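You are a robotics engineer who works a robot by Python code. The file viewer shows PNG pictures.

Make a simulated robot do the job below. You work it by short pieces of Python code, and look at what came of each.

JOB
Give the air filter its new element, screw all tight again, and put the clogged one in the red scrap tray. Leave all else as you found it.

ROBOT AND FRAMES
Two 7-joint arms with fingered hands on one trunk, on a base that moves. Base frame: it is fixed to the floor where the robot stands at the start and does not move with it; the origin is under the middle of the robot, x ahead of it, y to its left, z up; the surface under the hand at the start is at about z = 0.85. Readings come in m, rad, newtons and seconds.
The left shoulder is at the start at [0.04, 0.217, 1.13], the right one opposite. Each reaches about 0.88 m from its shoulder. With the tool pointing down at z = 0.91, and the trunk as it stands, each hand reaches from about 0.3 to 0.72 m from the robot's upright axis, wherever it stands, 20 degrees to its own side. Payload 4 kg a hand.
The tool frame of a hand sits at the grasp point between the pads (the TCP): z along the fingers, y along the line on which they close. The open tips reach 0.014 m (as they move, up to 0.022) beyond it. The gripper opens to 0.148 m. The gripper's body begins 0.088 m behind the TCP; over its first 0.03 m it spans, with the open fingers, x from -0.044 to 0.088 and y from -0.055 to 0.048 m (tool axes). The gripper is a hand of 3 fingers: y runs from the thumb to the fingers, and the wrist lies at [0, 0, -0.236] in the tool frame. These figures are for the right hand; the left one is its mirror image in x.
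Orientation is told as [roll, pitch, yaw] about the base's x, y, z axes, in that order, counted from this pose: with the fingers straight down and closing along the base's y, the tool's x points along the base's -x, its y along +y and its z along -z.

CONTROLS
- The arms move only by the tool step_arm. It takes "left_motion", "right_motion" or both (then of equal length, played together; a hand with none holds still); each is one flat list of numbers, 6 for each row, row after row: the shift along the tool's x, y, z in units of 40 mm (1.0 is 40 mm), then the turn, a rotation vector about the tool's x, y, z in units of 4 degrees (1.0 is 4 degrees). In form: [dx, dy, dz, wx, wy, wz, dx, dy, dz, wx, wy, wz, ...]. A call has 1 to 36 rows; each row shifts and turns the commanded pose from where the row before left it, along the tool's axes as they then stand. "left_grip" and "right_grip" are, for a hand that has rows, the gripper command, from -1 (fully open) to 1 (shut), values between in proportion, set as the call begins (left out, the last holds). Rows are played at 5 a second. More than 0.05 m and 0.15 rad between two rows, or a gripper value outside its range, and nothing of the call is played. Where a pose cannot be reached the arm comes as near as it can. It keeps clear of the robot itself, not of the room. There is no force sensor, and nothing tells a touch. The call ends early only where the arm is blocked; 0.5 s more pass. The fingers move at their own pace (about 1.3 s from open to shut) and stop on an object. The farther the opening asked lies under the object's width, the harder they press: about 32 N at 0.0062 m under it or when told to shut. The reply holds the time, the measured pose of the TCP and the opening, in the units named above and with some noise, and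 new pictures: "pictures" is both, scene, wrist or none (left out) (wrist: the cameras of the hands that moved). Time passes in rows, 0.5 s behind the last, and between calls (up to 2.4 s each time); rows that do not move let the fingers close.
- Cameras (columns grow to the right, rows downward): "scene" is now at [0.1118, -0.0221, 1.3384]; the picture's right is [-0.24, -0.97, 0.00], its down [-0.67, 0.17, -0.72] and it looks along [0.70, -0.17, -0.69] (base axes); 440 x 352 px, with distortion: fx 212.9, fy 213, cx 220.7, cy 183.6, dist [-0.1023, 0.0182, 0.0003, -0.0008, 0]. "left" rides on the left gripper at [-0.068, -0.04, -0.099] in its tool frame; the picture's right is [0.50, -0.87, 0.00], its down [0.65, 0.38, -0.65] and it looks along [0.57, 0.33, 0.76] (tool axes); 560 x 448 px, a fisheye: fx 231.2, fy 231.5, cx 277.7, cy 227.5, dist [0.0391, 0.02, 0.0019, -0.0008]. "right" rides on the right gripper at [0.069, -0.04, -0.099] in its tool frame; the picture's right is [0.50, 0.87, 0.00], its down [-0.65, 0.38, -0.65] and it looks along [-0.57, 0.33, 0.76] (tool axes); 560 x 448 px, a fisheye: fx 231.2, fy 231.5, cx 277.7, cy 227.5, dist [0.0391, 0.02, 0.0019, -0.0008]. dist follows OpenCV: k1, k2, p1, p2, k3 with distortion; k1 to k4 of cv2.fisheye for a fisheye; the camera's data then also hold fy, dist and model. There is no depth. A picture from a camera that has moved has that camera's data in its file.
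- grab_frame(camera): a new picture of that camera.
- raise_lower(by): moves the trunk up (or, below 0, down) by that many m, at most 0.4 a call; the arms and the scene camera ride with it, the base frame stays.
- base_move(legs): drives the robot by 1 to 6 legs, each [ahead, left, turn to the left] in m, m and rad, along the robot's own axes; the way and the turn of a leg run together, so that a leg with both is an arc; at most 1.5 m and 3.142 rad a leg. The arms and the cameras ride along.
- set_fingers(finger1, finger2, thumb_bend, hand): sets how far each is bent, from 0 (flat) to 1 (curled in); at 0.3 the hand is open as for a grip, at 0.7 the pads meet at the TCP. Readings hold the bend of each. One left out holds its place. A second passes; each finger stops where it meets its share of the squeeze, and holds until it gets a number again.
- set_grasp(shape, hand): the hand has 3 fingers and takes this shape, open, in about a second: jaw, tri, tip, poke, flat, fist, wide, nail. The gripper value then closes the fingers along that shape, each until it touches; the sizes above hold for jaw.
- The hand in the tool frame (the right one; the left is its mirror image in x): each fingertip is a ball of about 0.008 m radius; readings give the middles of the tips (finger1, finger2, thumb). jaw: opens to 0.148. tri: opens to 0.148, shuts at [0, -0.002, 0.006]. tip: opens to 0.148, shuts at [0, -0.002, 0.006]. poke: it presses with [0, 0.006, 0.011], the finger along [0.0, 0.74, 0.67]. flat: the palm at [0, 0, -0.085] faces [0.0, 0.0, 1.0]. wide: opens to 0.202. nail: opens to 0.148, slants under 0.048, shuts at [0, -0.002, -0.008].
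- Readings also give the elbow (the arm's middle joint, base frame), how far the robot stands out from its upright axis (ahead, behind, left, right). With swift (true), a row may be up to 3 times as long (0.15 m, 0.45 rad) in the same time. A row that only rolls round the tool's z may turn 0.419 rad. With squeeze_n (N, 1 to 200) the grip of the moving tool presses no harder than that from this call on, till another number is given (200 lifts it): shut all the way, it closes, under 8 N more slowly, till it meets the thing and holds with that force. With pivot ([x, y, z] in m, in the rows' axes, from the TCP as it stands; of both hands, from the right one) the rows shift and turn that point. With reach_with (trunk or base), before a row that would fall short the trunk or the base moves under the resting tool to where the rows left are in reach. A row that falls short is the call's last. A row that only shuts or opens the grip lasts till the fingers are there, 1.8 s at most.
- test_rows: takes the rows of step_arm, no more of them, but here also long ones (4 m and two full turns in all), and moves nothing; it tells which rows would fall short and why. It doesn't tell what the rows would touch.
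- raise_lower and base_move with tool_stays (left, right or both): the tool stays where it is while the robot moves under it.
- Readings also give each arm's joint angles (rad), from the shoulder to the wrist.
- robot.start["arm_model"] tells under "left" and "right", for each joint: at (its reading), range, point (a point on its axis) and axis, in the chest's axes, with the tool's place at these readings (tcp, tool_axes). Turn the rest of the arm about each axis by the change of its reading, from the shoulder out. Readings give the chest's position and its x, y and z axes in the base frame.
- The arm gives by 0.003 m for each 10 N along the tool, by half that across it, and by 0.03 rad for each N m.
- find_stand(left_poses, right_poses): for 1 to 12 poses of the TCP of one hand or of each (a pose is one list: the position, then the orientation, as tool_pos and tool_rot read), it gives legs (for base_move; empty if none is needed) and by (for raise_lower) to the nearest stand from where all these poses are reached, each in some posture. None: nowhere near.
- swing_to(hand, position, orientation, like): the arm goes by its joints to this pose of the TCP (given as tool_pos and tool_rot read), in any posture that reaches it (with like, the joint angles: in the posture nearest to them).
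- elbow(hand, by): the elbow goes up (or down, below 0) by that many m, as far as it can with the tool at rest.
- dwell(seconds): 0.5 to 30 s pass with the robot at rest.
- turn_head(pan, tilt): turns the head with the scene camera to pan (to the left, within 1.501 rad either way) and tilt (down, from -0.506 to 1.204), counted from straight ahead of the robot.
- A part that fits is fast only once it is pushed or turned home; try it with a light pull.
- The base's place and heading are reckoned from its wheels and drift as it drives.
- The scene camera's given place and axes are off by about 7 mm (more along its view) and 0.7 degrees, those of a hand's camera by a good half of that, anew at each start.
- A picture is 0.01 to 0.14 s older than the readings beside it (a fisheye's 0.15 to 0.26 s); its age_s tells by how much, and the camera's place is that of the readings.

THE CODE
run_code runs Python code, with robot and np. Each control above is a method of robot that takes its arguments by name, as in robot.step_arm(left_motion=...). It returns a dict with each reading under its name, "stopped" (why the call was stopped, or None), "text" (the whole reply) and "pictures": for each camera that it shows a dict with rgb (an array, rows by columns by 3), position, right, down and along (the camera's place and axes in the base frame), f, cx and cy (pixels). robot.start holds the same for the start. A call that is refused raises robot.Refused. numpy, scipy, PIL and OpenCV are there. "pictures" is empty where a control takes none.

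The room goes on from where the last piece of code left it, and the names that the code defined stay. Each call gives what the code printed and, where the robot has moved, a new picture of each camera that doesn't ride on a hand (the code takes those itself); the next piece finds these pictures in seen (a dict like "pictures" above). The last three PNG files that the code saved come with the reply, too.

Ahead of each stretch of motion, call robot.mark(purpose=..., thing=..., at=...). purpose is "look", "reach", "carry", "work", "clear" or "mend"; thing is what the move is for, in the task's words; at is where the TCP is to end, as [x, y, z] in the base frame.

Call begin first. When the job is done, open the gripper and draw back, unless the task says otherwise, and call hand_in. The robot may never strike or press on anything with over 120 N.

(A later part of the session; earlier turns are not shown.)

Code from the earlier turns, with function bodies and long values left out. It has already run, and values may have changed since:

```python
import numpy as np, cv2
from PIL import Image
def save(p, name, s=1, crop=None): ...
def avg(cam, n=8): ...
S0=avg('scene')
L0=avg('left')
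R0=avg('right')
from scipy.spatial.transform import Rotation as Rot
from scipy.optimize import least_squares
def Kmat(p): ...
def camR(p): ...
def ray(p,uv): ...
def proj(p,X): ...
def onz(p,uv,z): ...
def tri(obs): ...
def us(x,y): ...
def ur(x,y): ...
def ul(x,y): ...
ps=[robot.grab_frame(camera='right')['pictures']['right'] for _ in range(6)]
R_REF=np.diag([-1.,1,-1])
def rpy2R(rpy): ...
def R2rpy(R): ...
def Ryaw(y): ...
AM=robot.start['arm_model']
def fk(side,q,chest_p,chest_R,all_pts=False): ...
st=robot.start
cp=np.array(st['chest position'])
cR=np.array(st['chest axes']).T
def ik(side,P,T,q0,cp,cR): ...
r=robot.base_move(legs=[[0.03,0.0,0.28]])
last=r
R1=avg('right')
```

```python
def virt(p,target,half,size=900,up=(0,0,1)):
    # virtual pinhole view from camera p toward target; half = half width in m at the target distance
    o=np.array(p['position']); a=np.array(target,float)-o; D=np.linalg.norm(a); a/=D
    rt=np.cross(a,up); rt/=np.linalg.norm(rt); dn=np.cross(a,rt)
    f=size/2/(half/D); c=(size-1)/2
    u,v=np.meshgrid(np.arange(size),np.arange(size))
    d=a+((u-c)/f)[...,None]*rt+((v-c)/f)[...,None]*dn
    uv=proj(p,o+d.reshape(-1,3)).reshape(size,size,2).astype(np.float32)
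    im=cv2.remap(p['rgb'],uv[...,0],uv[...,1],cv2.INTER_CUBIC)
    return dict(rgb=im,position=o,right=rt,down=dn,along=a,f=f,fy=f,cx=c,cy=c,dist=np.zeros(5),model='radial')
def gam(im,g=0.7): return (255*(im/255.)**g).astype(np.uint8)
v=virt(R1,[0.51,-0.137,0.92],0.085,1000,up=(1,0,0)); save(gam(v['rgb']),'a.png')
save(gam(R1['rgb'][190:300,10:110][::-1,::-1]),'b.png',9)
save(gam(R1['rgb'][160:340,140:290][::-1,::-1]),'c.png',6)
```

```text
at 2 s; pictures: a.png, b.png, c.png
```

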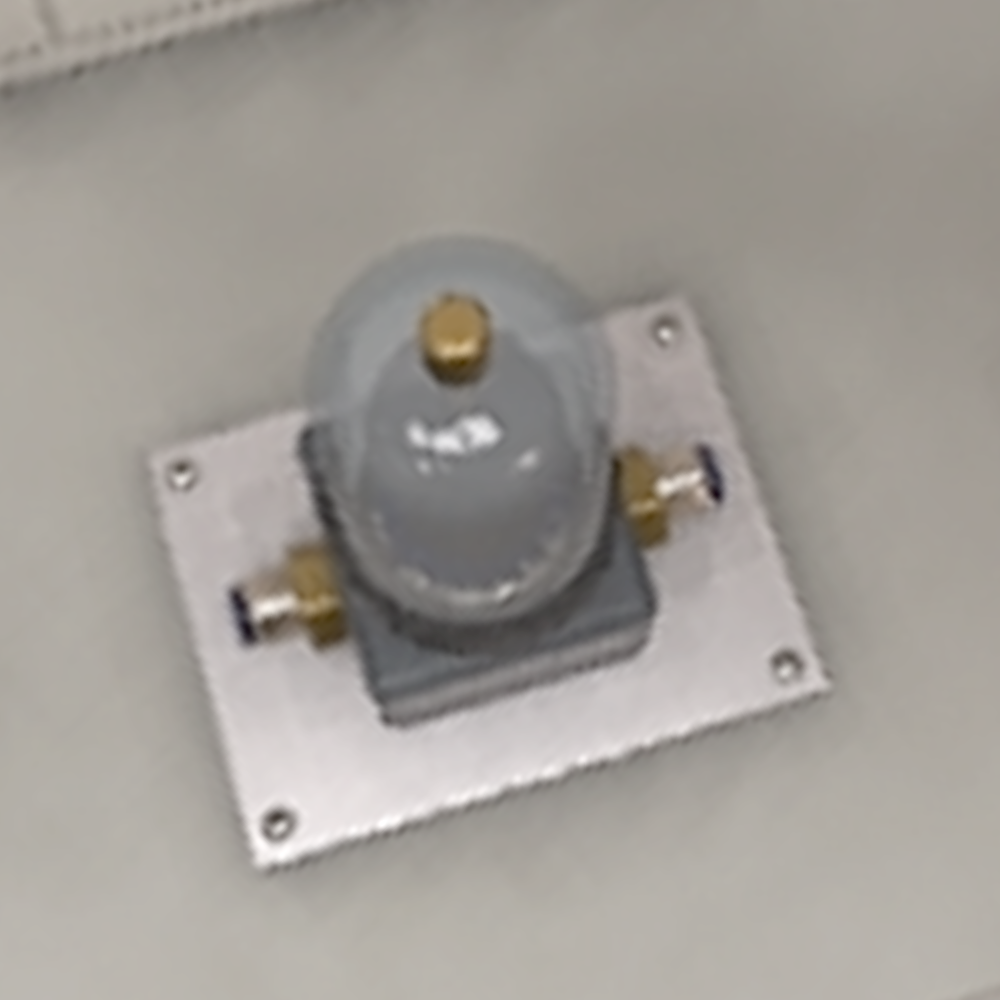

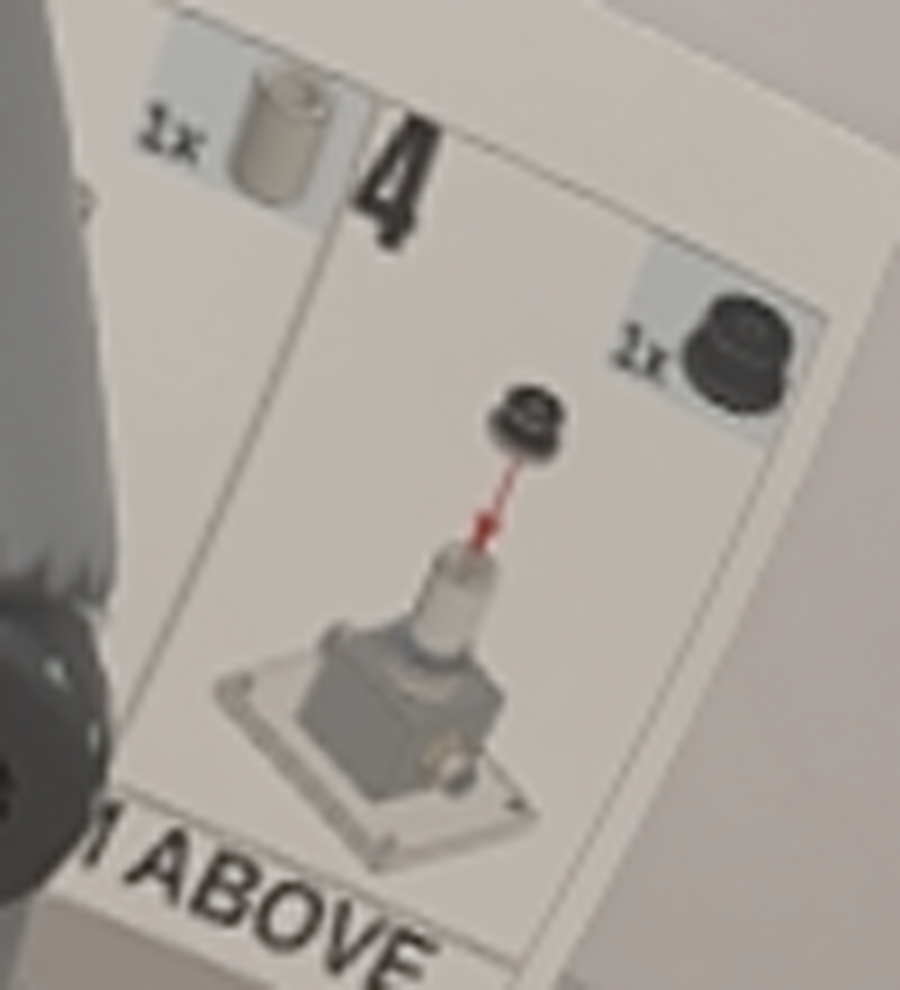

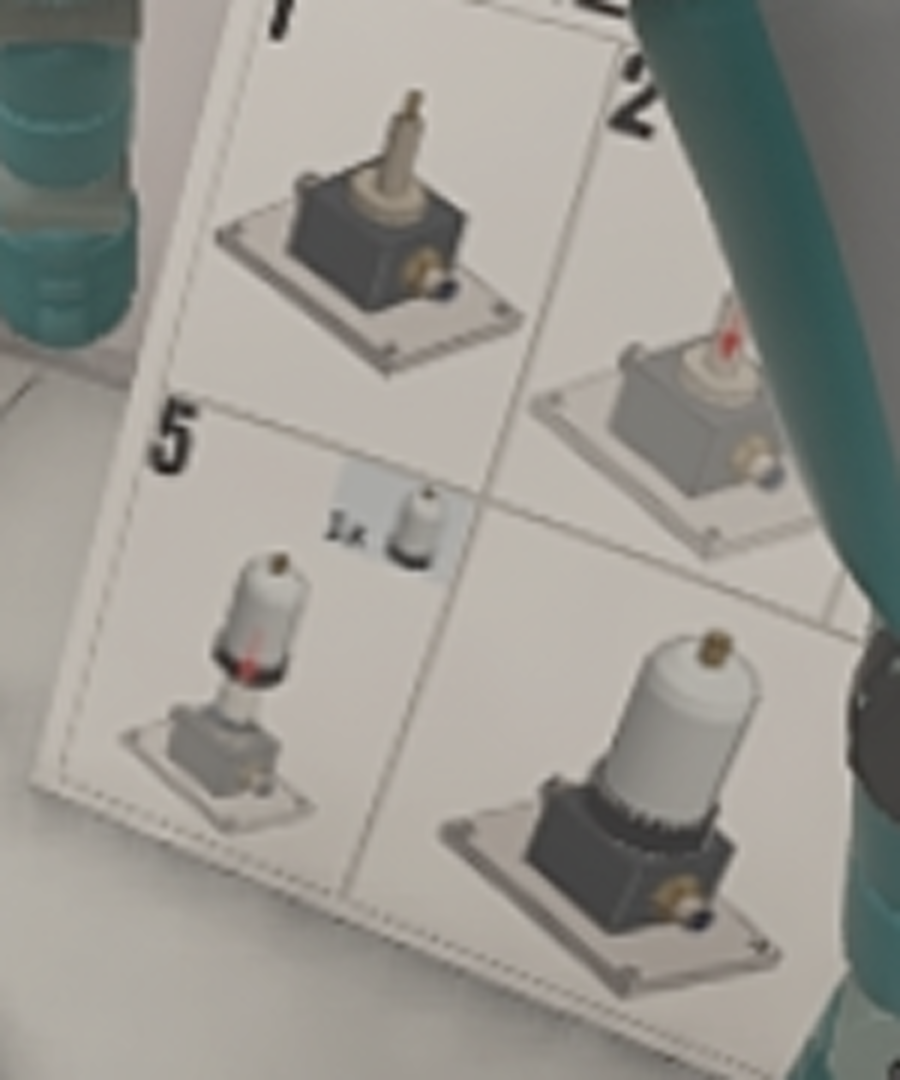

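```python
from scipy.spatial.transform import Slerp
def pose(r,side='right'): return np.array(r[side+'_tool_pos']), rpy2R(r[side+'_tool_rot'])
for r_,p_ in ((st,R0),(last,R1)):
    P,T=pose(r_); print(T.T@(p_['position']-P), (T.T@camR(p_)).T.ravel())
CMD={'right':[np.array([0.4738,-0.0838,1.1248]),Ryaw(0.275)],'left':[np.array([0.4904,0.2568,1.102]),Ryaw(0.275)]}
def rows_from(poses,side='right'):
    P,T=CMD[side]; out=[]
    for p,t in poses:
        out.append(np.r_[T.T@(p-P)/0.04, Rot.from_matrix(T.T@t).as_rotvec()/np.radians(4)])
        P,T=p,t
    return np.array(out)
def ease(n):
    s=np.arange(1,n+1)/n; return 0.35*s+0.65*(s*s*(3-2*s))
YAW={'right':0.275,'left':0.275}
def line(P1,yaw1,n,side='right',P0=None,yaw0=None,e=True):
    P0=CMD[side][0] if P0 is None else np.array(P0); yaw0=YAW[side] if yaw0 is None else yaw0
    s=ease(n) if e else np.arange(1,n+1)/n
    return [(P0+(np.array(P1)-P0)*k, yaw0+(yaw1-yaw0)*k) for k in s]
LOG=[]
def play(right=None,left=None,grip=None,show=True,**kw):
    global last
    a={}
    for side,pl in (('right',right),('left',left)):
        if pl is None: continue
        ps=[(np.array(p,float),Ryaw(y)) for p,y in pl]
        a[side+'_motion']=[float(x) for x in rows_from(ps,side).ravel()]
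    if grip is not None: a['right_grip']=float(grip)
    r=robot.step_arm(**a,**kw)
    for side,pl in (('right',right),('left',left)):
        if pl is None: continue
        CMD[side]=[np.array(pl[-1][0],float),Ryaw(pl[-1][1])]; YAW[side]=pl[-1][1]
    last=r; LOG.append((r,CMD['right'][0].copy(),YAW['right']))
    if show: rep(r)
    return r
def rep(r):
    P,T=pose(r); e=Rot.from_matrix(T@CMD['right'][1].T).as_rotvec()
    print('t',r['t'],'stopped',r['stopped'],'| P',P,'yaw cmd %.3f'%YAW['right'],'dP mm',np.round((P-CMD['right'][0])*1000,1),'dR',np.round(e,3))
    print('   w',r['right_grip_width'],'bend',r['right_bend'],'tips',r['right_fingertips'],'q',r['right_joint angles'])
    if r['stopped']: print(r['text'])
def g_of(w): return 1-2*w/0.148
rp=line([0.51,-0.137,1.05],-0.6,9)
lp=line([0.37,0.345,1.12],0.275,9,'left')
print(robot.test_rows(right_motion=[float(x) for x in rows_from([(p,Ryaw(y)) for p,y in rp]).ravel()],left_motion=[float(x) for x in rows_from([(p,Ryaw(y)) for p,y in lp],'left').ravel()])['text'])
robot.mark(purpose='reach',thing='bowl of the air filter',at=[0.51,-0.137,1.05])
r=play(rp,lp,grip=g_of(0.10))
print(r['text'])
R2=avg('right'); rR2=r
save(R2,'r.png',2)
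```

```text
[ 0.0684 -0.0392 -0.1006] [ 0.4991  0.8665  0.0008 -0.6547  0.3777 -0.6548 -0.5677  0.3263  0.7558]
[ 0.0679 -0.0395 -0.0998] [ 0.5014  0.8652  0.0008 -0.6552  0.3803 -0.6528 -0.5651  0.3268  0.7575]
every row is in reach
left fingertips at the last pose, as now bent (base frame): [[0.425, 0.403, 1.116], [0.289, 0.365, 1.116], [0.39, 0.266, 1.116]]
right fingertips at the last pose, as now bent (base frame): [[0.472, -0.063, 1.045], [0.589, -0.143, 1.045], [0.461, -0.205, 1.045]]
t 5.0 stopped None | P [ 0.5072 -0.1375  1.0516] yaw cmd -0.600 dP mm [-2.8 -0.5  1.6] dR [0.    0.006 0.003]
   w 0.0984 bend [0.43, 0.43, 0.44] tips [[0.0501, 0.0294, 0.0066], [-0.0503, 0.0293, 0.0058], [-0.0003, -0.0582, 0.0056]] q [1.768, 0.906, -1.288, 1.963, -2.248, 2.484, 2.601]
t: 5.0
left_tool_pos: [0.3667, 0.3438, 1.1209]
left_tool_rot: [0.0, 0.001, 0.276]
left_grip_width: 0.1481
left_shape: jaw
left_bend: [0.3, 0.3, 0.3]
left_fingertips: [[-0.0717, 0.0411, 0.0064], [0.0703, 0.0407, 0.0051], [0.0001, -0.0828, 0.0062]]
left_joint angles: [2.244, 0.808, -1.747, 1.861, -1.796, 2.166, -1.269]
left_elbow: [0.1507, 0.5126, 1.2939]
right_tool_pos: [0.5072, -0.1375, 1.0516]
right_tool_rot: [-0.003, 0.005, -0.597]
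right_grip_width: 0.0984
right_shape: jaw
right_bend: [0.43, 0.43, 0.44]
right_fingertips: [[0.0501, 0.0294, 0.0066], [-0.0503, 0.0293, 0.0058], [-0.0003, -0.0582, 0.0056]]
right_joint angles: [1.768, 0.906, -1.288, 1.963, -2.248, 2.484, 2.601]
right_elbow: [0.4329, -0.3887, 1.1849]
left joints allow a turn about the tool's z of: [1.745, -4.538]
right joints allow a turn about the tool's z of: [0.698, -5.76]
trunk travel left (down, up): [-0.3, 0.206]
robot x, y, heading: [0.0266, 0.0036, 0.273]
stands out: [0.513, 0.276, 0.531, 0.559]
chest position: [0.0333, 0.0044, 1.1286]
chest axes: [[0.9625, 0.2714, -0.004], [-0.2714, 0.9625, 0.0001], [0.0038, 0.001, 1.0]]
head pan, tilt: [-0.244, 0.761]
at 5 s; pictures: scene, r.png
```

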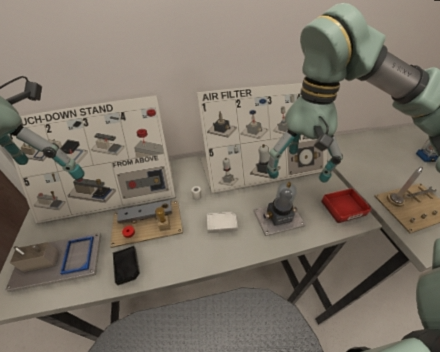

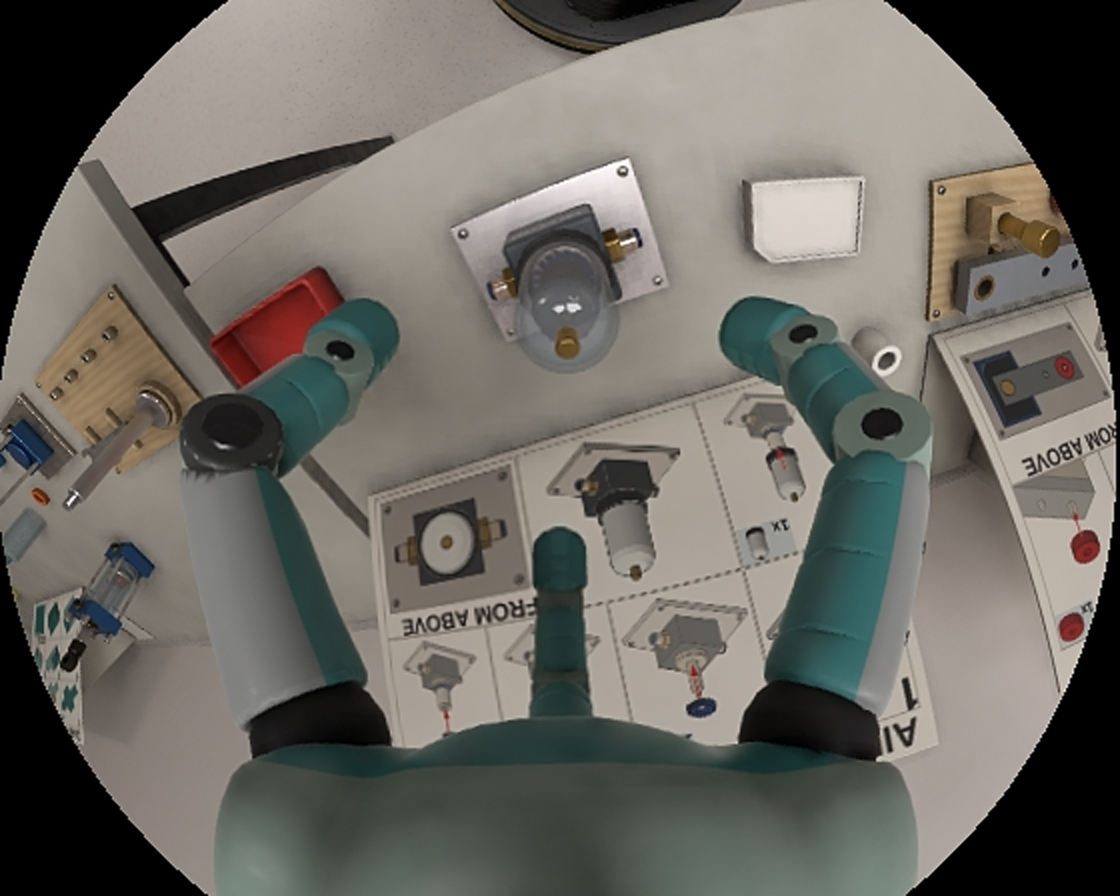

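```python
P,T=pose(rR2); print(T.T@(R2['position']-P), (T.T@camR(R2)).T.ravel())
# nominal mount
a_=np.array([-0.069,0.04,0.0]); 
MR=np.array([[0.5,np.sqrt(3)/2,0],[-0.6547,0.378,-0.6547],[-0.567,0.3273,0.7559]]).T
u,s,vt=np.linalg.svd(MR); MR=u@vt
MP=np.array([0.0686,-0.0396,-0.0995])
def handpose(p):
    T=camR(p)@MR.T; return p['position']-T@MP, T
for r_,p_ in ((st,R0),(LOG[0][0],R2)):
    P,T=handpose(p_); print(P,R2rpy(T),r_['right_tool_pos'],r_['right_tool_rot'])
def u2(x,y): return ((x+.5)/2-.5,(y+.5)/2-.5)
print('BL',tri([(R1,u2(570,418)),(R0,ur(222,615))]))
print('BR',tri([(R1,u2(180,258)),(R0,ur(1118,765)),(R2,u2(369,495))]))
print('TL',tri([(R1,u2(493,724)),(R2,u2(940,747))]))
print('drain on sheet',tri([(R1,u2(342,464)),(R2,u2(636,573)),(R0,u2(501,581))]))
print('blue',tri([(R2,u2(702,707)),(R0,u2(513,686))]))
print('nut on sheet',tri([(R1,u2(215,340)),(R2,u2(447,543)),(R0,u2(368,503))]))
for nm,a,b in (('s1',(431,143),(461,234)),('s2',(557,203),(623,171)),('s3',(514,283),(657,281)),('drain',(438,266),(567,349)),('el',(610,454),(886,360))):
    print(nm,tri([(R1,u2(*a)),(R2,u2(*b))]))
```

```text
[ 0.0671 -0.0388 -0.0991] [ 0.4975  0.8675  0.0012 -0.6553  0.3768 -0.6547 -0.5684  0.3249  0.7559]
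[ 0.4046 -0.2051  1.1256] [-0.0006  0.0015 -0.    ] [0.4043, -0.2053, 1.1245] [0.0, 0.002, 0.001]
[ 0.5089 -0.138   1.0512] [-0.004   0.0044 -0.5998] [0.5072, -0.1375, 1.0516] [-0.003, 0.005, -0.597]
BL (array([0.6006, 0.0664, 0.8477]), [array([-0.59,  0.05]), array([ 0.48, -0.14])])
BR (array([ 0.7218, -0.334 ,  0.8534]), [array([-0.35, -1.12]), array([-0.09,  0.3 ]), array([0.94, 0.22])])
TL (array([0.7047, 0.0817, 1.1188]), [array([-1.78, -0.27]), array([ 2.12, -0.7 ])])
drain on sheet (array([ 0.7092, -0.0939,  0.9599]), [array([-0.88, -0.56]), array([ 1.11, -0.04]), array([ 0.06, -0.01])])
blue (array([ 0.7487, -0.056 ,  1.0515]), [array([0.41, 0.68]), array([-0.14, -0.53])])
nut on sheet (array([ 0.7252, -0.2458,  0.9111]), [array([-0.61, -0.38]), array([0.57, 0.01]), array([ 0.17, -0.03])])
s1 (array([ 0.4847, -0.1871,  0.9018]), [array([ 0.05, -0.08]), array([0.04, 0.11])])
s2 (array([ 0.4689, -0.0872,  0.8035]), [array([-0.41, -0.28]), array([ 0.6 , -0.12])])
s3 (array([ 0.5251, -0.0774,  0.8852]), [array([-0.85, -0.53]), array([ 1.24, -0.25])])
drain (array([ 0.5046, -0.1329,  1.0095]), [array([-0.47, -1.04]), array([1.5, 0.6])])
el (array([0.5906, 0.1151, 0.871 ]), [array([-0.22,  0.05]), array([ 0.17, -0.22])])
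at 5 s; pictures: none, as the robot has not moved
```

```python
def gray(p): return cv2.cvtColor(p['rgb'],cv2.COLOR_RGB2GRAY).astype(np.float32)
def handmask(p):
    # 1 where the scene is seen
    im=p['rgb'].astype(int); m=np.ones(im.shape[:2],np.uint8)
    yy,xx=np.mgrid[:448,:560]; m[np.hypot(xx-278,yy-227)>268]=0
    for poly in ([(85,195),(145,190),(150,240),(200,345),(200,380),(110,385),(95,260)],[(410,190),(470,190),(470,260),(445,385),(365,380),(375,335),(405,240)],[(100,380),(230,365),(262,355),(298,355),(330,365),(470,380),(470,448),(100,448)],[(262,255),(298,255),(298,360),(262,360)]):
        cv2.fillPoly(m,[np.array(poly,np.int32)],0)
    teal=((im[...,1]-im[...,0])>18)&((im[...,2]-im[...,0])>10)&(im[...,1]>=im[...,2]-6)
    t=cv2.morphologyEx(teal.astype(np.uint8),cv2.MORPH_OPEN,np.ones((2,2),np.uint8))
    t=cv2.morphologyEx(t,cv2.MORPH_CLOSE,np.ones((25,25),np.uint8)); t=cv2.dilate(t,np.ones((7,7),np.uint8))
    m[t>0]=0
    return m
CAL=np.zeros(6)
def cam(p,cal=None,d=None):
    cal=CAL if cal is None else cal
    P,T=handpose(p)
    if d is not None:
        P=P+d[:3]; T=Rot.from_rotvec(d[3:6]).as_matrix()@T
    R=T@Rot.from_rotvec(cal[3:6]).as_matrix()@MR
    q=dict(p); q['position']=P+T@(MP+cal[:3]); q['right'],q['down'],q['along']=R.T
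    return q
def rect(p,pl,res=0.0007):
    o,u,v,W,H=pl; nx,ny=int(W/res),int(H/res)
    a,b=np.meshgrid(np.arange(nx)*res,np.arange(ny)*res)
    X=o+a[...,None]*u+b[...,None]*v
    uv=proj(p,X.reshape(-1,3)).reshape(ny,nx,2).astype(np.float32)
    g=cv2.remap(gray(p),uv[...,0],uv[...,1],cv2.INTER_CUBIC)
    m=cv2.remap(handmask(p),uv[...,0],uv[...,1],cv2.INTER_NEAREST)
    return g,m,uv
def plane3(a,b,c,W=None,H=None):
    a,b,c=map(np.array,(a,b,c)); u=b-a; Wd=np.linalg.norm(u); u=u/Wd; v=c-a; v=v-u*(u@v); Hd=np.linalg.norm(v); v=v/Hd
    return (a,u,v,W or Wd,H or Hd)
def tracks(cams,pl,res=0.0007,hw=14,search=14,minncc=0.85,nmax=150):
    Rs=[rect(c,pl,res) for c in cams]; ny,nx=Rs[0][0].shape
    Rs=[(cv2.GaussianBlur(g,(0,0),1.2),cv2.erode(m,np.ones((2*hw+3,2*hw+3),np.uint8)),uv) for g,m,uv in Rs]
    out=[]; taken=np.zeros((ny,nx),np.uint8)
    for i,(g,m,uv) in enumerate(Rs):
        mm=(m>0)&(taken==0); B=hw+search+1; mm[:B]=0; mm[-B:]=0; mm[:,:B]=0; mm[:,-B:]=0
        pts=cv2.goodFeaturesToTrack(g,nmax,0.03,16,mask=mm.astype(np.uint8),blockSize=9)
        if pts is None: continue
        for x,y in pts[:,0].astype(int):
            tp=g[y-hw:y+hw+1,x-hw:x+hw+1]; obs={i:uv[y,x].astype(float)}
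            for j,(g2,m2,uv2) in enumerate(Rs):
                if j==i: continue
                cc=cv2.matchTemplate(g2[y-B+1:y+B,x-B+1:x+B],tp,cv2.TM_CCOEFF_NORMED)
                k=np.unravel_index(cc.argmax(),cc.shape)
                if cc[k]<minncc or min(k)==0 or max(k)==2*search: continue
                w=cc[k[0]-1:k[0]+2,k[1]-1:k[1]+2].astype(float)
                gr=np.array([w[1,2]-w[1,0],w[2,1]-w[0,1]])/2
                Hh=np.array([[w[1,2]+w[1,0]-2*w[1,1],(w[2,2]+w[0,0]-w[0,2]-w[2,0])/4],[0,w[2,1]+w[0,1]-2*w[1,1]]]); Hh[1,0]=Hh[0,1]
                ev=np.linalg.eigvalsh(-Hh)
                if ev[0]<0.006: continue
                dd=-np.linalg.solve(Hh,gr)
                if abs(dd).max()>1: continue
                xx,yy=x+k[1]-search+dd[0],y+k[0]-search+dd[1]
                if m2[int(yy),int(xx)]==0: continue
                o,u,v,_,_=pl
                obs[j]=proj(cams[j],o+xx*res*u+yy*res*v)
            if len(obs)>=2:
                o,u,v,_,_=pl
                out.append((o+x*res*u+y*res*v,obs)); cv2.circle(taken,(int(x),int(y)),14,1,-1)
    return out,Rs
PL_sheet=plane3([0.7047,0.0817,1.1188],np.array([0.7047,0.0817,1.1188])+[0.121,-0.40,0],[0.6006,0.0664,0.85])
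PL_sheet=(PL_sheet[0]-0.02*PL_sheet[1]-0.02*PL_sheet[2],PL_sheet[1],PL_sheet[2],PL_sheet[3]+0.04,PL_sheet[4]+0.04)
PL_table=plane3([0.72,0.35,0.859],[0.72,-0.65,0.859],[0.30,0.35,0.859])
VIEWS=[R2,R1,R0]
t1,Rs1=tracks([cam(p) for p in VIEWS],PL_sheet,search=20); t2,Rs2=tracks([cam(p) for p in VIEWS],PL_table,search=20,hw=10)
print(len(t1),len(t2))
Image.fromarray(np.clip(np.vstack([g*(0.6+0.4*m) for g,m,uv in Rs1]),0,255).astype(np.uint8)).save('a.png')
Image.fromarray(np.clip(np.vstack([g*(0.6+0.4*m) for g,m,uv in Rs2]),0,255).astype(np.uint8)).resize((1000,1260)).save('b.png')
```

```text
97 109
at 5 s; pictures: a.png, b.png
```

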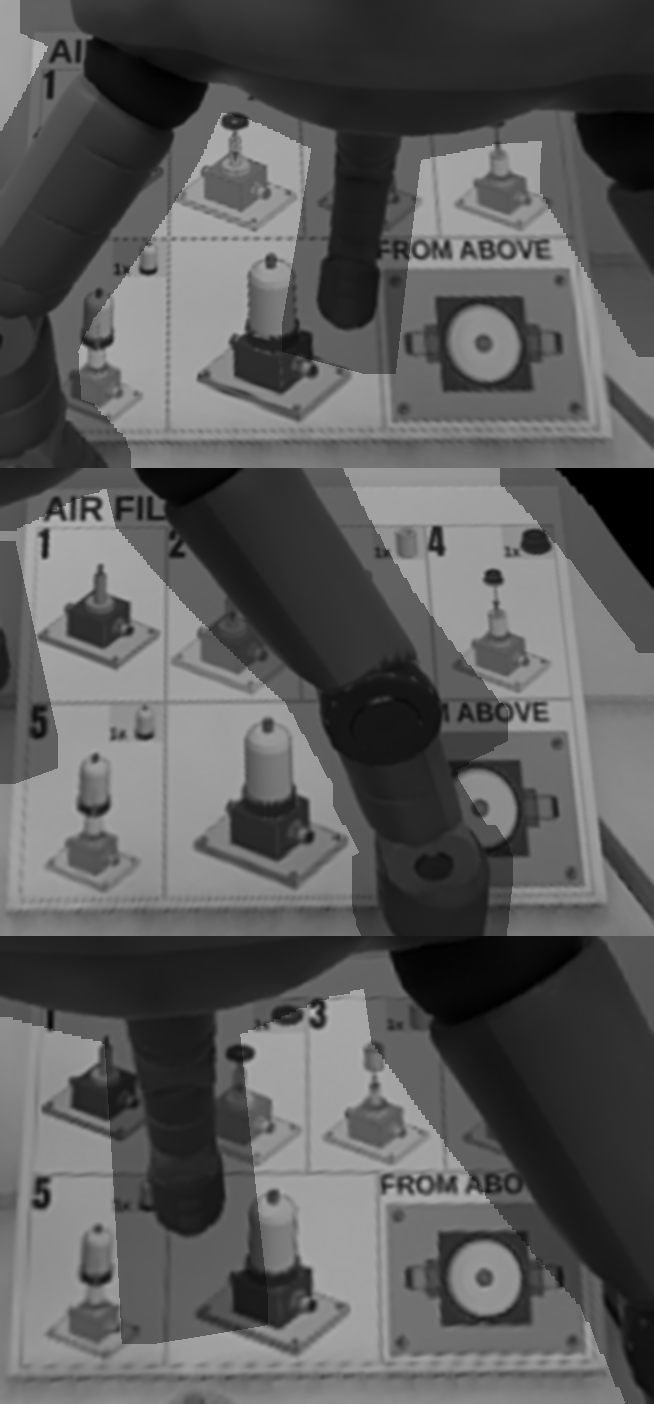

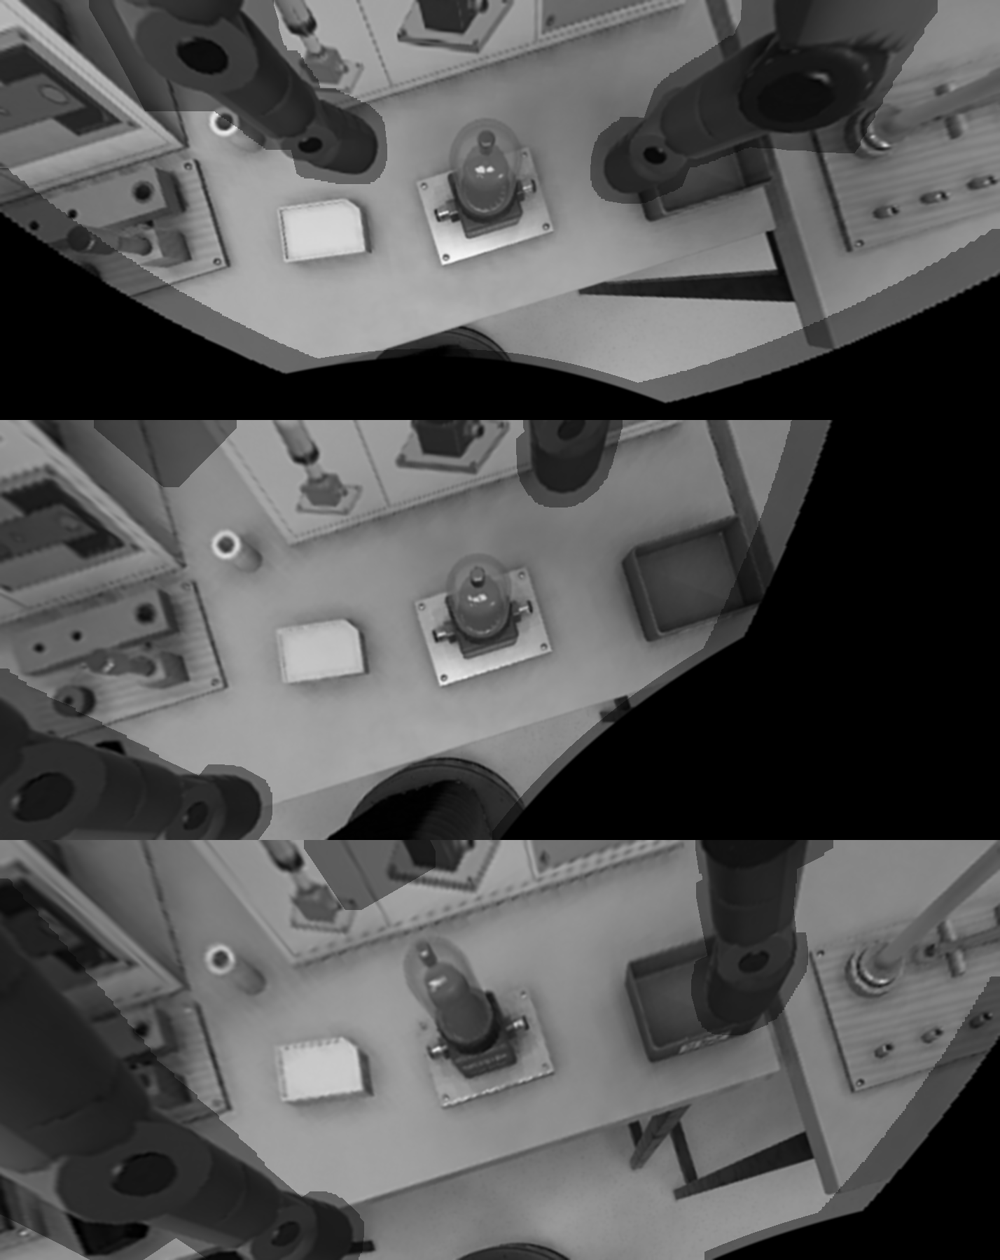

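```python
from scipy.sparse import lil_matrix
def BA(views,trs,oldbase=(),sp=0.0005,sr=0.0015,spx=0.25,extra=None,verbose=True,planes=None):
    nv=len(views); N=len(trs)
    x0=np.r_[CAL,np.zeros(6*nv),np.concatenate([t[0] for t in trs])]
    idx=[[k for k,t in enumerate(trs) if i in t[1]] for i in range(nv)]
    ob=[np.array([trs[k][1][i] for k in idx[i]]).reshape(-1,2) for i in range(nv)]
    def f(x):
        X=x[6+6*nv:].reshape(-1,3); res=[]
        for i in range(nv):
            if len(idx[i])==0: continue
            c=cam(views[i],x[:6],x[6+6*i:12+6*i]); res.append(((np.atleast_2d(proj(c,X[idx[i]]))-ob[i])/spx).ravel())
        res=np.concatenate(res); res=np.sign(res)*np.sqrt(2*np.log1p(res**2/2)) # cauchy-like
        pr=[x[:3]/0.003,x[3:6]/0.006]
        for i in range(nv):
            d=x[6+6*i:12+6*i]
            pr.append(d/(np.array([.004,.004,sp,sr,sr,.006]) if i in oldbase else np.array([sp]*3+[sr]*3)))
        if extra: pr.append(extra(x[:6]))
        return np.concatenate([res]+pr)
    m=len(f(x0)); Sp=lil_matrix((m,len(x0))); row=0
    for i in range(nv):
        for k in idx[i]:
            Sp[row:row+2,:6]=1; Sp[row:row+2,6+6*i:12+6*i]=1; Sp[row:row+2,6+6*nv+3*k:9+6*nv+3*k]=1; row+=2
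    nobs=row; Sp[row:,:6+6*nv]=1
    from scipy.optimize._numdiff import approx_derivative, group_columns
    import scipy.sparse as sps, scipy.sparse.linalg as spl
    Sp=Sp.tocsr(); grp=group_columns(Sp); x=x0.copy(); lam=1e-4; c0=f(x)@f(x)
    for it in range(40):
        J=approx_derivative(f,x,method='2-point',abs_step=1e-7,sparsity=(Sp,grp)); r_=f(x)
        H=(J.T@J).toarray(); g=J.T@r_
        ok=False
        for _ in range(8):
            dx=-np.linalg.solve(H+lam*np.diag(np.diag(H))+1e-3*np.eye(len(x)),g); c1=f(x+dx)@f(x+dx)
            if c1<c0: ok=True; break
            lam*=8
        if not ok: break
        x=x+dx; lam=max(lam/8,1e-9); done=c0-c1<1e-3; c0=c1
        if done: break
    C=np.linalg.inv(H+1e-3*np.eye(len(x)))
    X=x[6+6*nv:].reshape(-1,3); cams=[cam(views[i],x[:6],x[6+6*i:12+6*i]) for i in range(nv)]
    err=np.zeros(N)
    for i in range(nv):
        if len(idx[i]): err[idx[i]]=np.maximum(err[idx[i]],np.linalg.norm(np.atleast_2d(proj(cams[i],X[idx[i]]))-ob[i],axis=1))
    if verbose:
        print('it',it,'cal mm/mrad',np.round(x[:6]*1000,2),'sd',np.round(np.sqrt(np.diag(C)[:6])*1000,2),'median err',np.median(err).round(3),'n>1px',(err>1).sum(),'of',N)
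        for i in range(nv): print('  view',i,np.round(x[6+6*i:12+6*i]*1000,2),len(idx[i]))
    return x[:6],cams,X,err
def fitplane(X):
    w=np.ones(len(X),bool)
    for _ in range(8):
        c=X[w].mean(0); n=np.linalg.svd(X[w]-c)[2][2]; d=(X-c)@n; w=abs(d)<max(2.0*np.median(abs(d))*1.48,0.0005)
    return c,n,np.std(d[w])
cal,cams,X,err=BA(VIEWS,t1+t2,oldbase=(2,))
c,n,s=fitplane(X[:len(t1)][err[:len(t1)]<0.7]); print(c,n,s)
def sheetplane(c,n):
    n=n*np.sign(n[2]); u=np.cross([0,0,1],n); u/=np.linalg.norm(u); u=u*np.sign(-u[1]); v=np.cross(n,u); v=v*np.sign(-v[2])
    bl=np.array([0.6006,0.0664,0.85]); bl=bl-n*((bl-c)@n)
    return (bl-0.02*u-0.31*v,u,v,0.46,0.33)
PL_sheet=sheetplane(c,n)
t1,Rs1=tracks(cams,PL_sheet,search=8); t2,Rs2=tracks(cams,PL_table,search=8,hw=10,minncc=0.92)
cal,cams,X,err=BA(VIEWS,t1+t2,oldbase=(2,))
c,n,s=fitplane(X[:len(t1)][err[:len(t1)]<0.7]); print(c,n,s)
C2,C1,C0=cams
for nm,a,b,c_ in (('s1',(431,143),(461,234),ur(614,1053)),('s2',(557,203),(623,171),ur(321,993)),('s3',(514,283),(657,281),ur(381,823)),('drain',(438,266),(567,349),ur(482,693)),('el',(610,454),(886,360),ur(121,556))):
    print(nm,tri([(C1,u2(*a)),(C2,u2(*b)),(C0,c_)]))
v2=virt(C2,[0.51,-0.137,0.92],0.075,1000,up=(1,0,0)); save(gam(v2['rgb']),'a.png')
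v0=virt(C0,[0.51,-0.137,0.92],0.085,1000); save(gam(v0['rgb']),'b.png')
```

```text
it 26 cal mm/mrad [ 3.63 -0.69 -0.01 -0.73 -3.2   0.56] sd [0.94 1.   3.   2.43 2.42 5.87] median err 0.087 n>1px 12 of 206
  view 0 [-0.    0.13  0.04 -1.27 -0.8   0.67] 172
  view 1 [ 0.   -0.11  0.33 -0.11 -0.5  -0.73] 161
  view 2 [ 0.12 -1.13 -0.38  0.91  1.55  0.15] 143
[ 0.7149 -0.134   0.944 ] [ 0.8291  0.2473 -0.5014] 0.0007110887549410728
it 39 cal mm/mrad [ 3.74 -0.54  0.35 -0.77 -3.45  0.37] sd [0.95 1.04 3.   2.56 2.47 5.87] median err 0.073 n>1px 10 of 172
  view 0 [ 0.    0.14 -0.09 -0.84 -0.89  0.73] 152
  view 1 [ 0.01 -0.13  0.28  0.36 -0.73 -0.73] 141
  view 2 [-0.06 -0.58 -0.21  0.12  1.71 -0.95] 100
[ 0.7172 -0.1415  0.9437] [-0.8281 -0.2489  0.5023] 0.0005033623480488922
s1 (array([ 0.4919, -0.1954,  0.8569]), [array([-0.42, -0.21]), array([ 0.38, -0.14]), array([0.11, 0.02])])
s2 (array([ 0.4612, -0.0936,  0.8535]), [array([-0.14,  0.19]), array([-0.29,  0.  ]), array([ 0.24, -0.08])])
s3 (array([ 0.5329, -0.072 ,  0.8564]), [array([-0.65,  0.19]), array([ 0.03, -0.32]), array([ 0.37, -0.1 ])])
drain (array([ 0.5128, -0.1327,  0.9861]), [array([-0.83,  0.35]), array([-0.03, -0.56]), array([ 0.41, -0.11])])
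el (array([0.5861, 0.1114, 0.8759]), [array([ 0.13, -0.07]), array([-0.17,  0.29]), array([ 0.09, -0.04])])
at 5 s; pictures: a.png, b.png
```

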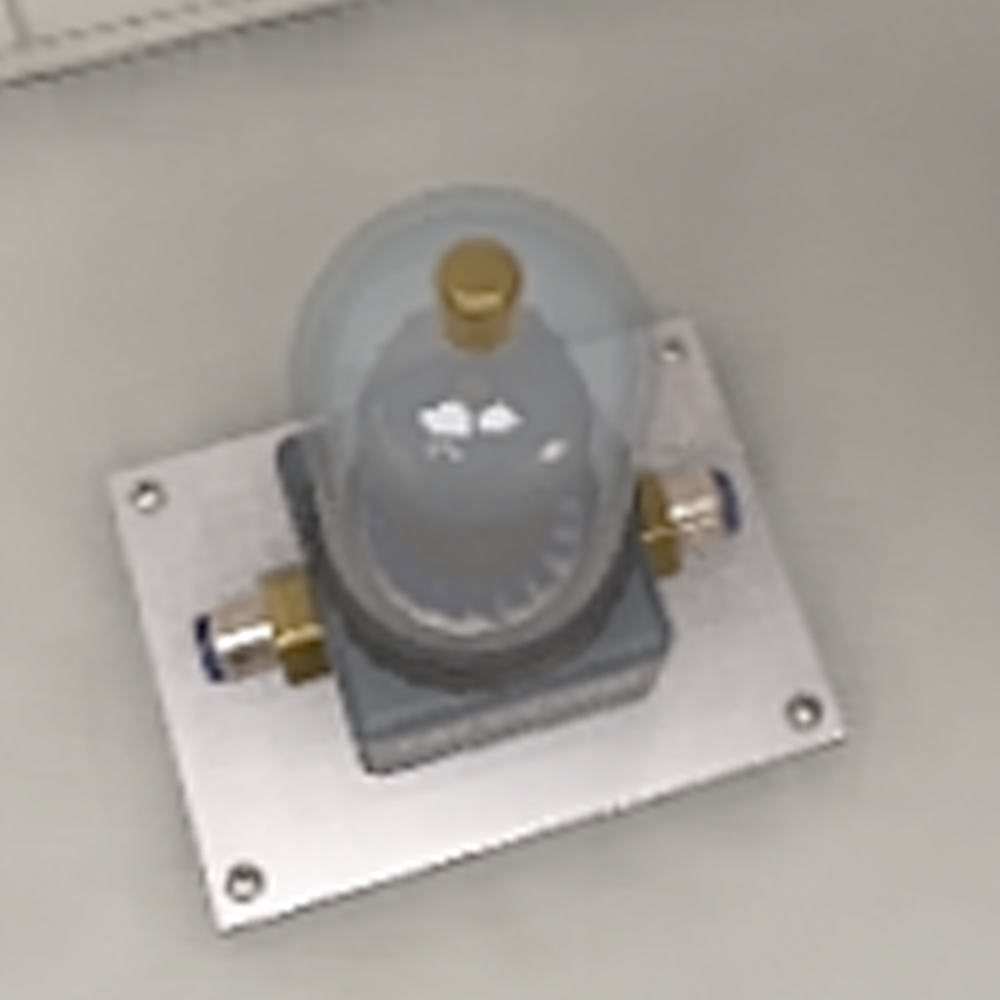

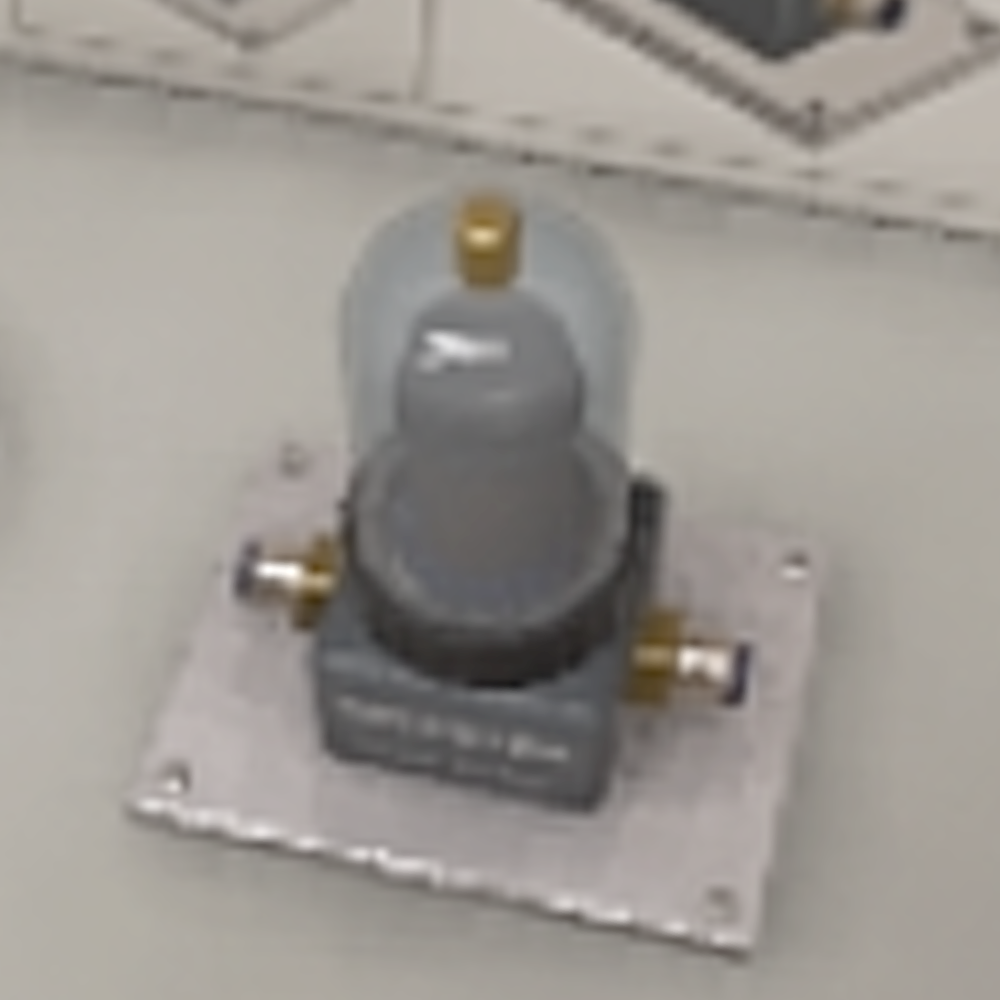

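```python
CAL=cal.copy()
sc=[onz(v2,uv,0.8562) for uv in ((146,496),(671,349),(804,711),(243,883))]
print(np.array(sc),np.mean(sc,0))
print('drain',onz(v2,(480,276),0.987))
def circ(c,r,z,n=90,ax=None):
    a=np.linspace(0,2*np.pi,n); return np.stack([c[0]+r*np.cos(a),c[1]+r*np.sin(a),np.full(n,z)],1)
def draw(v,curves,g=0.7):
    im=gam(v['rgb'],g).copy()
    cols=[(255,0,0),(0,255,0),(0,120,255),(255,255,0),(255,0,255),(0,255,255)]
    for k,c in enumerate(curves):
        uv=np.atleast_2d(proj(v,c))
        for q in uv: cv2.circle(im,(int(round(q[0]*16)),int(round(q[1]*16))),20,cols[k%6],-1,cv2.LINE_AA,4)
    return im
AX=np.array([0.5125,-0.1335])
cs=[circ(AX,0.0245,0.894),circ(AX,0.0245,0.904),circ(AX,0.022,0.962),circ(AX,0.005,0.987,30),circ(AX,0.015,0.945)]
save(draw(v2,cs),'a.png'); save(draw(v0,cs),'b.png')
# fingertips check
tips=np.array(rR2['right_fingertips']); P,T=handpose(R2); c=cam(R2)
im=cv2.resize(R2['rgb'],None,fx=3,fy=3,interpolation=cv2.INTER_CUBIC)
for t in tips:
    X_=P+T@t; o=c['position']; d=(X_-o)/np.linalg.norm(X_-o); e1=np.cross(d,[0,0,1]); e1/=np.linalg.norm(e1); e2=np.cross(d,e1)
    for a in np.linspace(0,6.28,40):
        q=(proj(c,X_+0.008*(np.cos(a)*e1+np.sin(a)*e2))+.5)*3-.5; cv2.circle(im,(int(q[0]),int(q[1])),1,(255,0,0),-1)
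save(gam(im[350:1000,380:1300]),'c.png')
```

```text
[[ 0.5329 -0.0716  0.8562]
 [ 0.5651 -0.173   0.8562]
 [ 0.4922 -0.195   0.8562]
 [ 0.4608 -0.0938  0.8562]] [ 0.5128 -0.1334  0.8562]
drain [ 0.5125 -0.1328  0.987 ]
at 5 s; pictures: a.png, b.png, c.png
```

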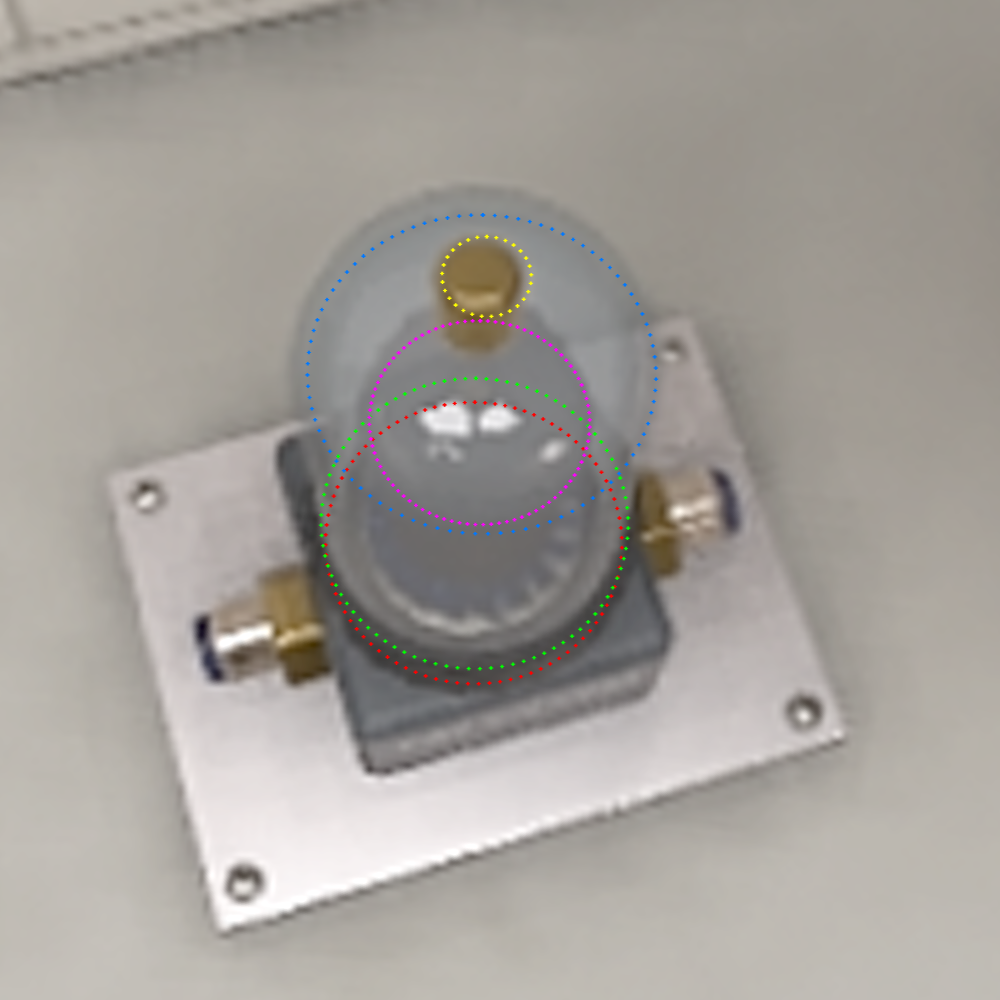

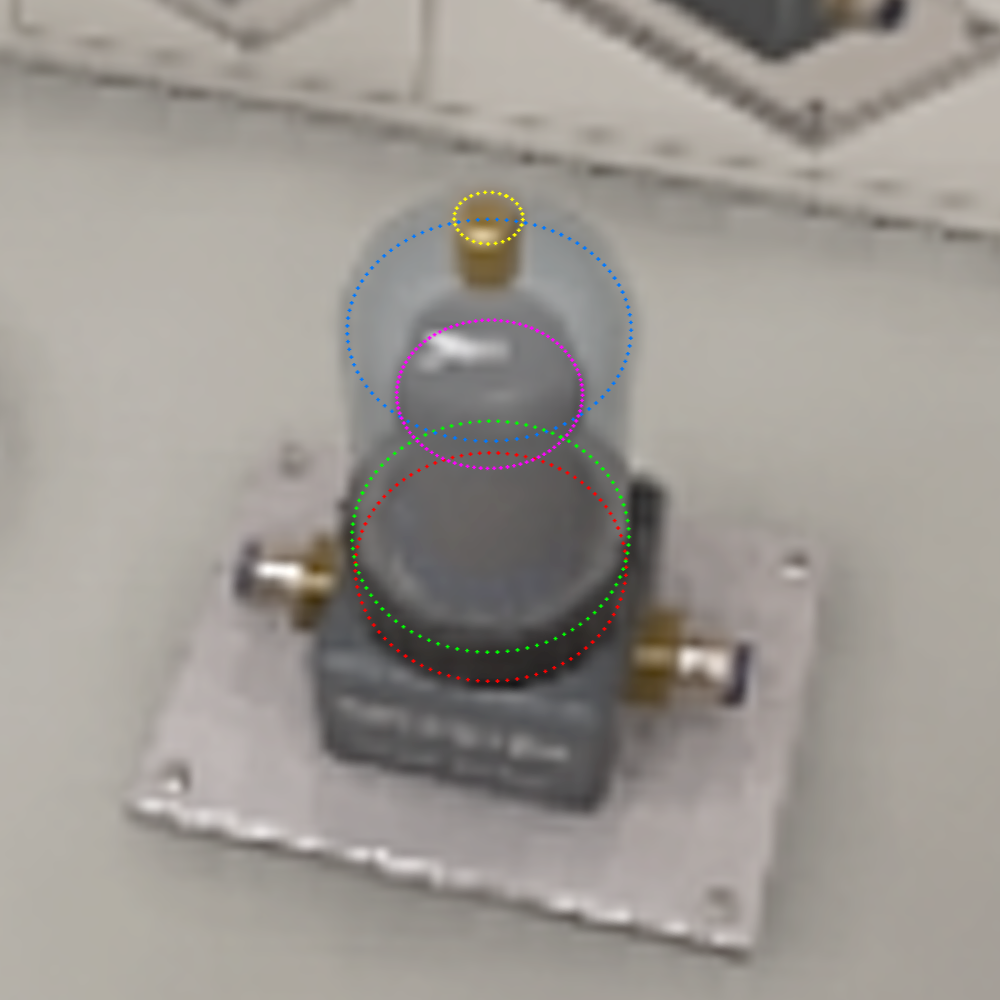

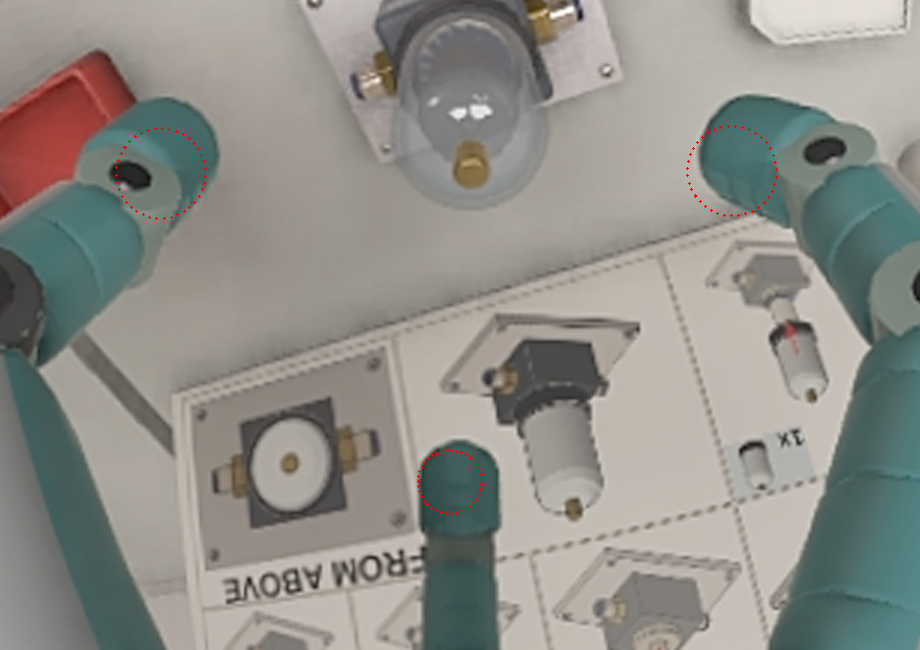

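```python
tips2=np.array(rR2['right_fingertips'])
def tipcon(cal):
    c=cam(R2,cal); P,T=handpose(R2); uv=proj(c,P+tips2@T.T)
    return np.array([((uv[0,0]+uv[2,0])/2-279.0)/1.0,(uv[1,0]-279.0)/0.7])
cal,cams,X,err=BA(VIEWS,t1+t2,oldbase=(2,),extra=tipcon,sp=0.0008)
C2,C1,C0=cams
def unv(v,c,uv): # pixel in virtual view -> pixel in source
    o,d=ray(v,uv); return proj(c,o+d*0.3)
C2old=cam(R2,CAL,np.array([0,0.14,-0.09,-0.84,-0.89,0.73])/1000)
scr_uv=[unv(v2,C2old,uv) for uv in ((146,496),(671,349),(804,711),(243,883))]; dr_uv=unv(v2,C2old,(480,276))
for nm,a,b,c_ in (('s1',(431,143),(461,234),ur(614,1053)),('s2',(557,203),(623,171),ur(321,993)),('s3',(514,283),(657,281),ur(381,823)),('drain',(438,266),(567,349),ur(482,693)),('el',(610,454),(886,360),ur(121,556))):
    print(nm,tri([(C1,u2(*a)),(C2,u2(*b)),(C0,c_)]))
print(np.mean([onz(C2,uv,0.8562) for uv in scr_uv],0), onz(C2,dr_uv,0.987))
P,T=handpose(R2); print('hand',P, 'drain in tool',T.T@(onz(cam(R2,cal),dr_uv,0.987)-P))
```

```text
it 23 cal mm/mrad [ 2.5  -1.98 -0.01 -1.47 -2.94  2.07] sd [1.14 0.93 3.   2.65 2.45 4.81] median err 0.073 n>1px 6 of 172
  view 0 [ 0.54  0.49  0.16 -1.01 -0.8   0.69] 152
  view 1 [-0.54 -0.48  0.27  0.24 -0.56 -0.82] 141
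  view 2 [ 0.04 -0.04 -0.43  0.5   1.62 -0.55] 100
s1 (array([ 0.4921, -0.1964,  0.8593]), [array([-0.43, -0.19]), array([ 0.35, -0.13]), array([0.13, 0.01])])
s2 (array([ 0.4618, -0.0952,  0.8559]), [array([-0.16,  0.2 ]), array([-0.3 ,  0.01]), array([ 0.27, -0.09])])
s3 (array([ 0.5331, -0.0738,  0.8588]), [array([-0.66,  0.2 ]), array([ 0.03, -0.31]), array([ 0.38, -0.11])])
drain (array([ 0.5132, -0.1343,  0.9875]), [array([-0.84,  0.32]), array([-0.02, -0.49]), array([ 0.44, -0.14])])
el (array([0.5862, 0.1083, 0.8784]), [array([ 0.14, -0.07]), array([-0.16,  0.29]), array([ 0.08, -0.04])])
[ 0.5137 -0.1348  0.8562] [ 0.5135 -0.1344  0.987 ]
hand [ 0.5089 -0.138   1.0512] drain in tool [-0.0017  0.0051  0.0642]
at 5 s; pictures: none, as the robot has not moved
```

```python
import re, ast
def tt(rows):
    t=robot.test_rows(right_motion=[float(x) for x in np.ravel(rows)])
    return t
t=tt([0,0,0,0,0,0]); print(t)
print(tt([0,0,5,0,0,0])['text'])
print(tt([0,0,25,0,0,0])['text'])
```

```text
{'stopped': None, 'text': 'every row is in reach\nright fingertips at the last pose, as now bent (base frame): [[0.483, -0.085, 1.045], [0.565, -0.141, 1.045], [0.475, -0.185, 1.045]]', 'every row is in reach': '', 'right fingertips at the last pose, as now bent (base frame)': [[0.483, -0.085, 1.045], [0.565, -0.141, 1.045], [0.475, -0.185, 1.045]], 'pictures': {}}
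every row is in reach
right fingertips at the last pose, as now bent (base frame): [[0.482, -0.085, 0.845], [0.565, -0.141, 0.845], [0.474, -0.185, 0.845]]
right hand would fall short: row 1 (row 1: the arm is stretched; short by 0.32 m and 0.0 rad; no clear posture reaches the last pose from here; with reach_with the robot looks for a place from which the rows are in reach)
right fingertips at the last pose, as now bent (base frame): [[0.481, -0.085, 0.045], [0.564, -0.141, 0.045], [0.473, -0.185, 0.045]]
at 5 s; pictures: scene
```

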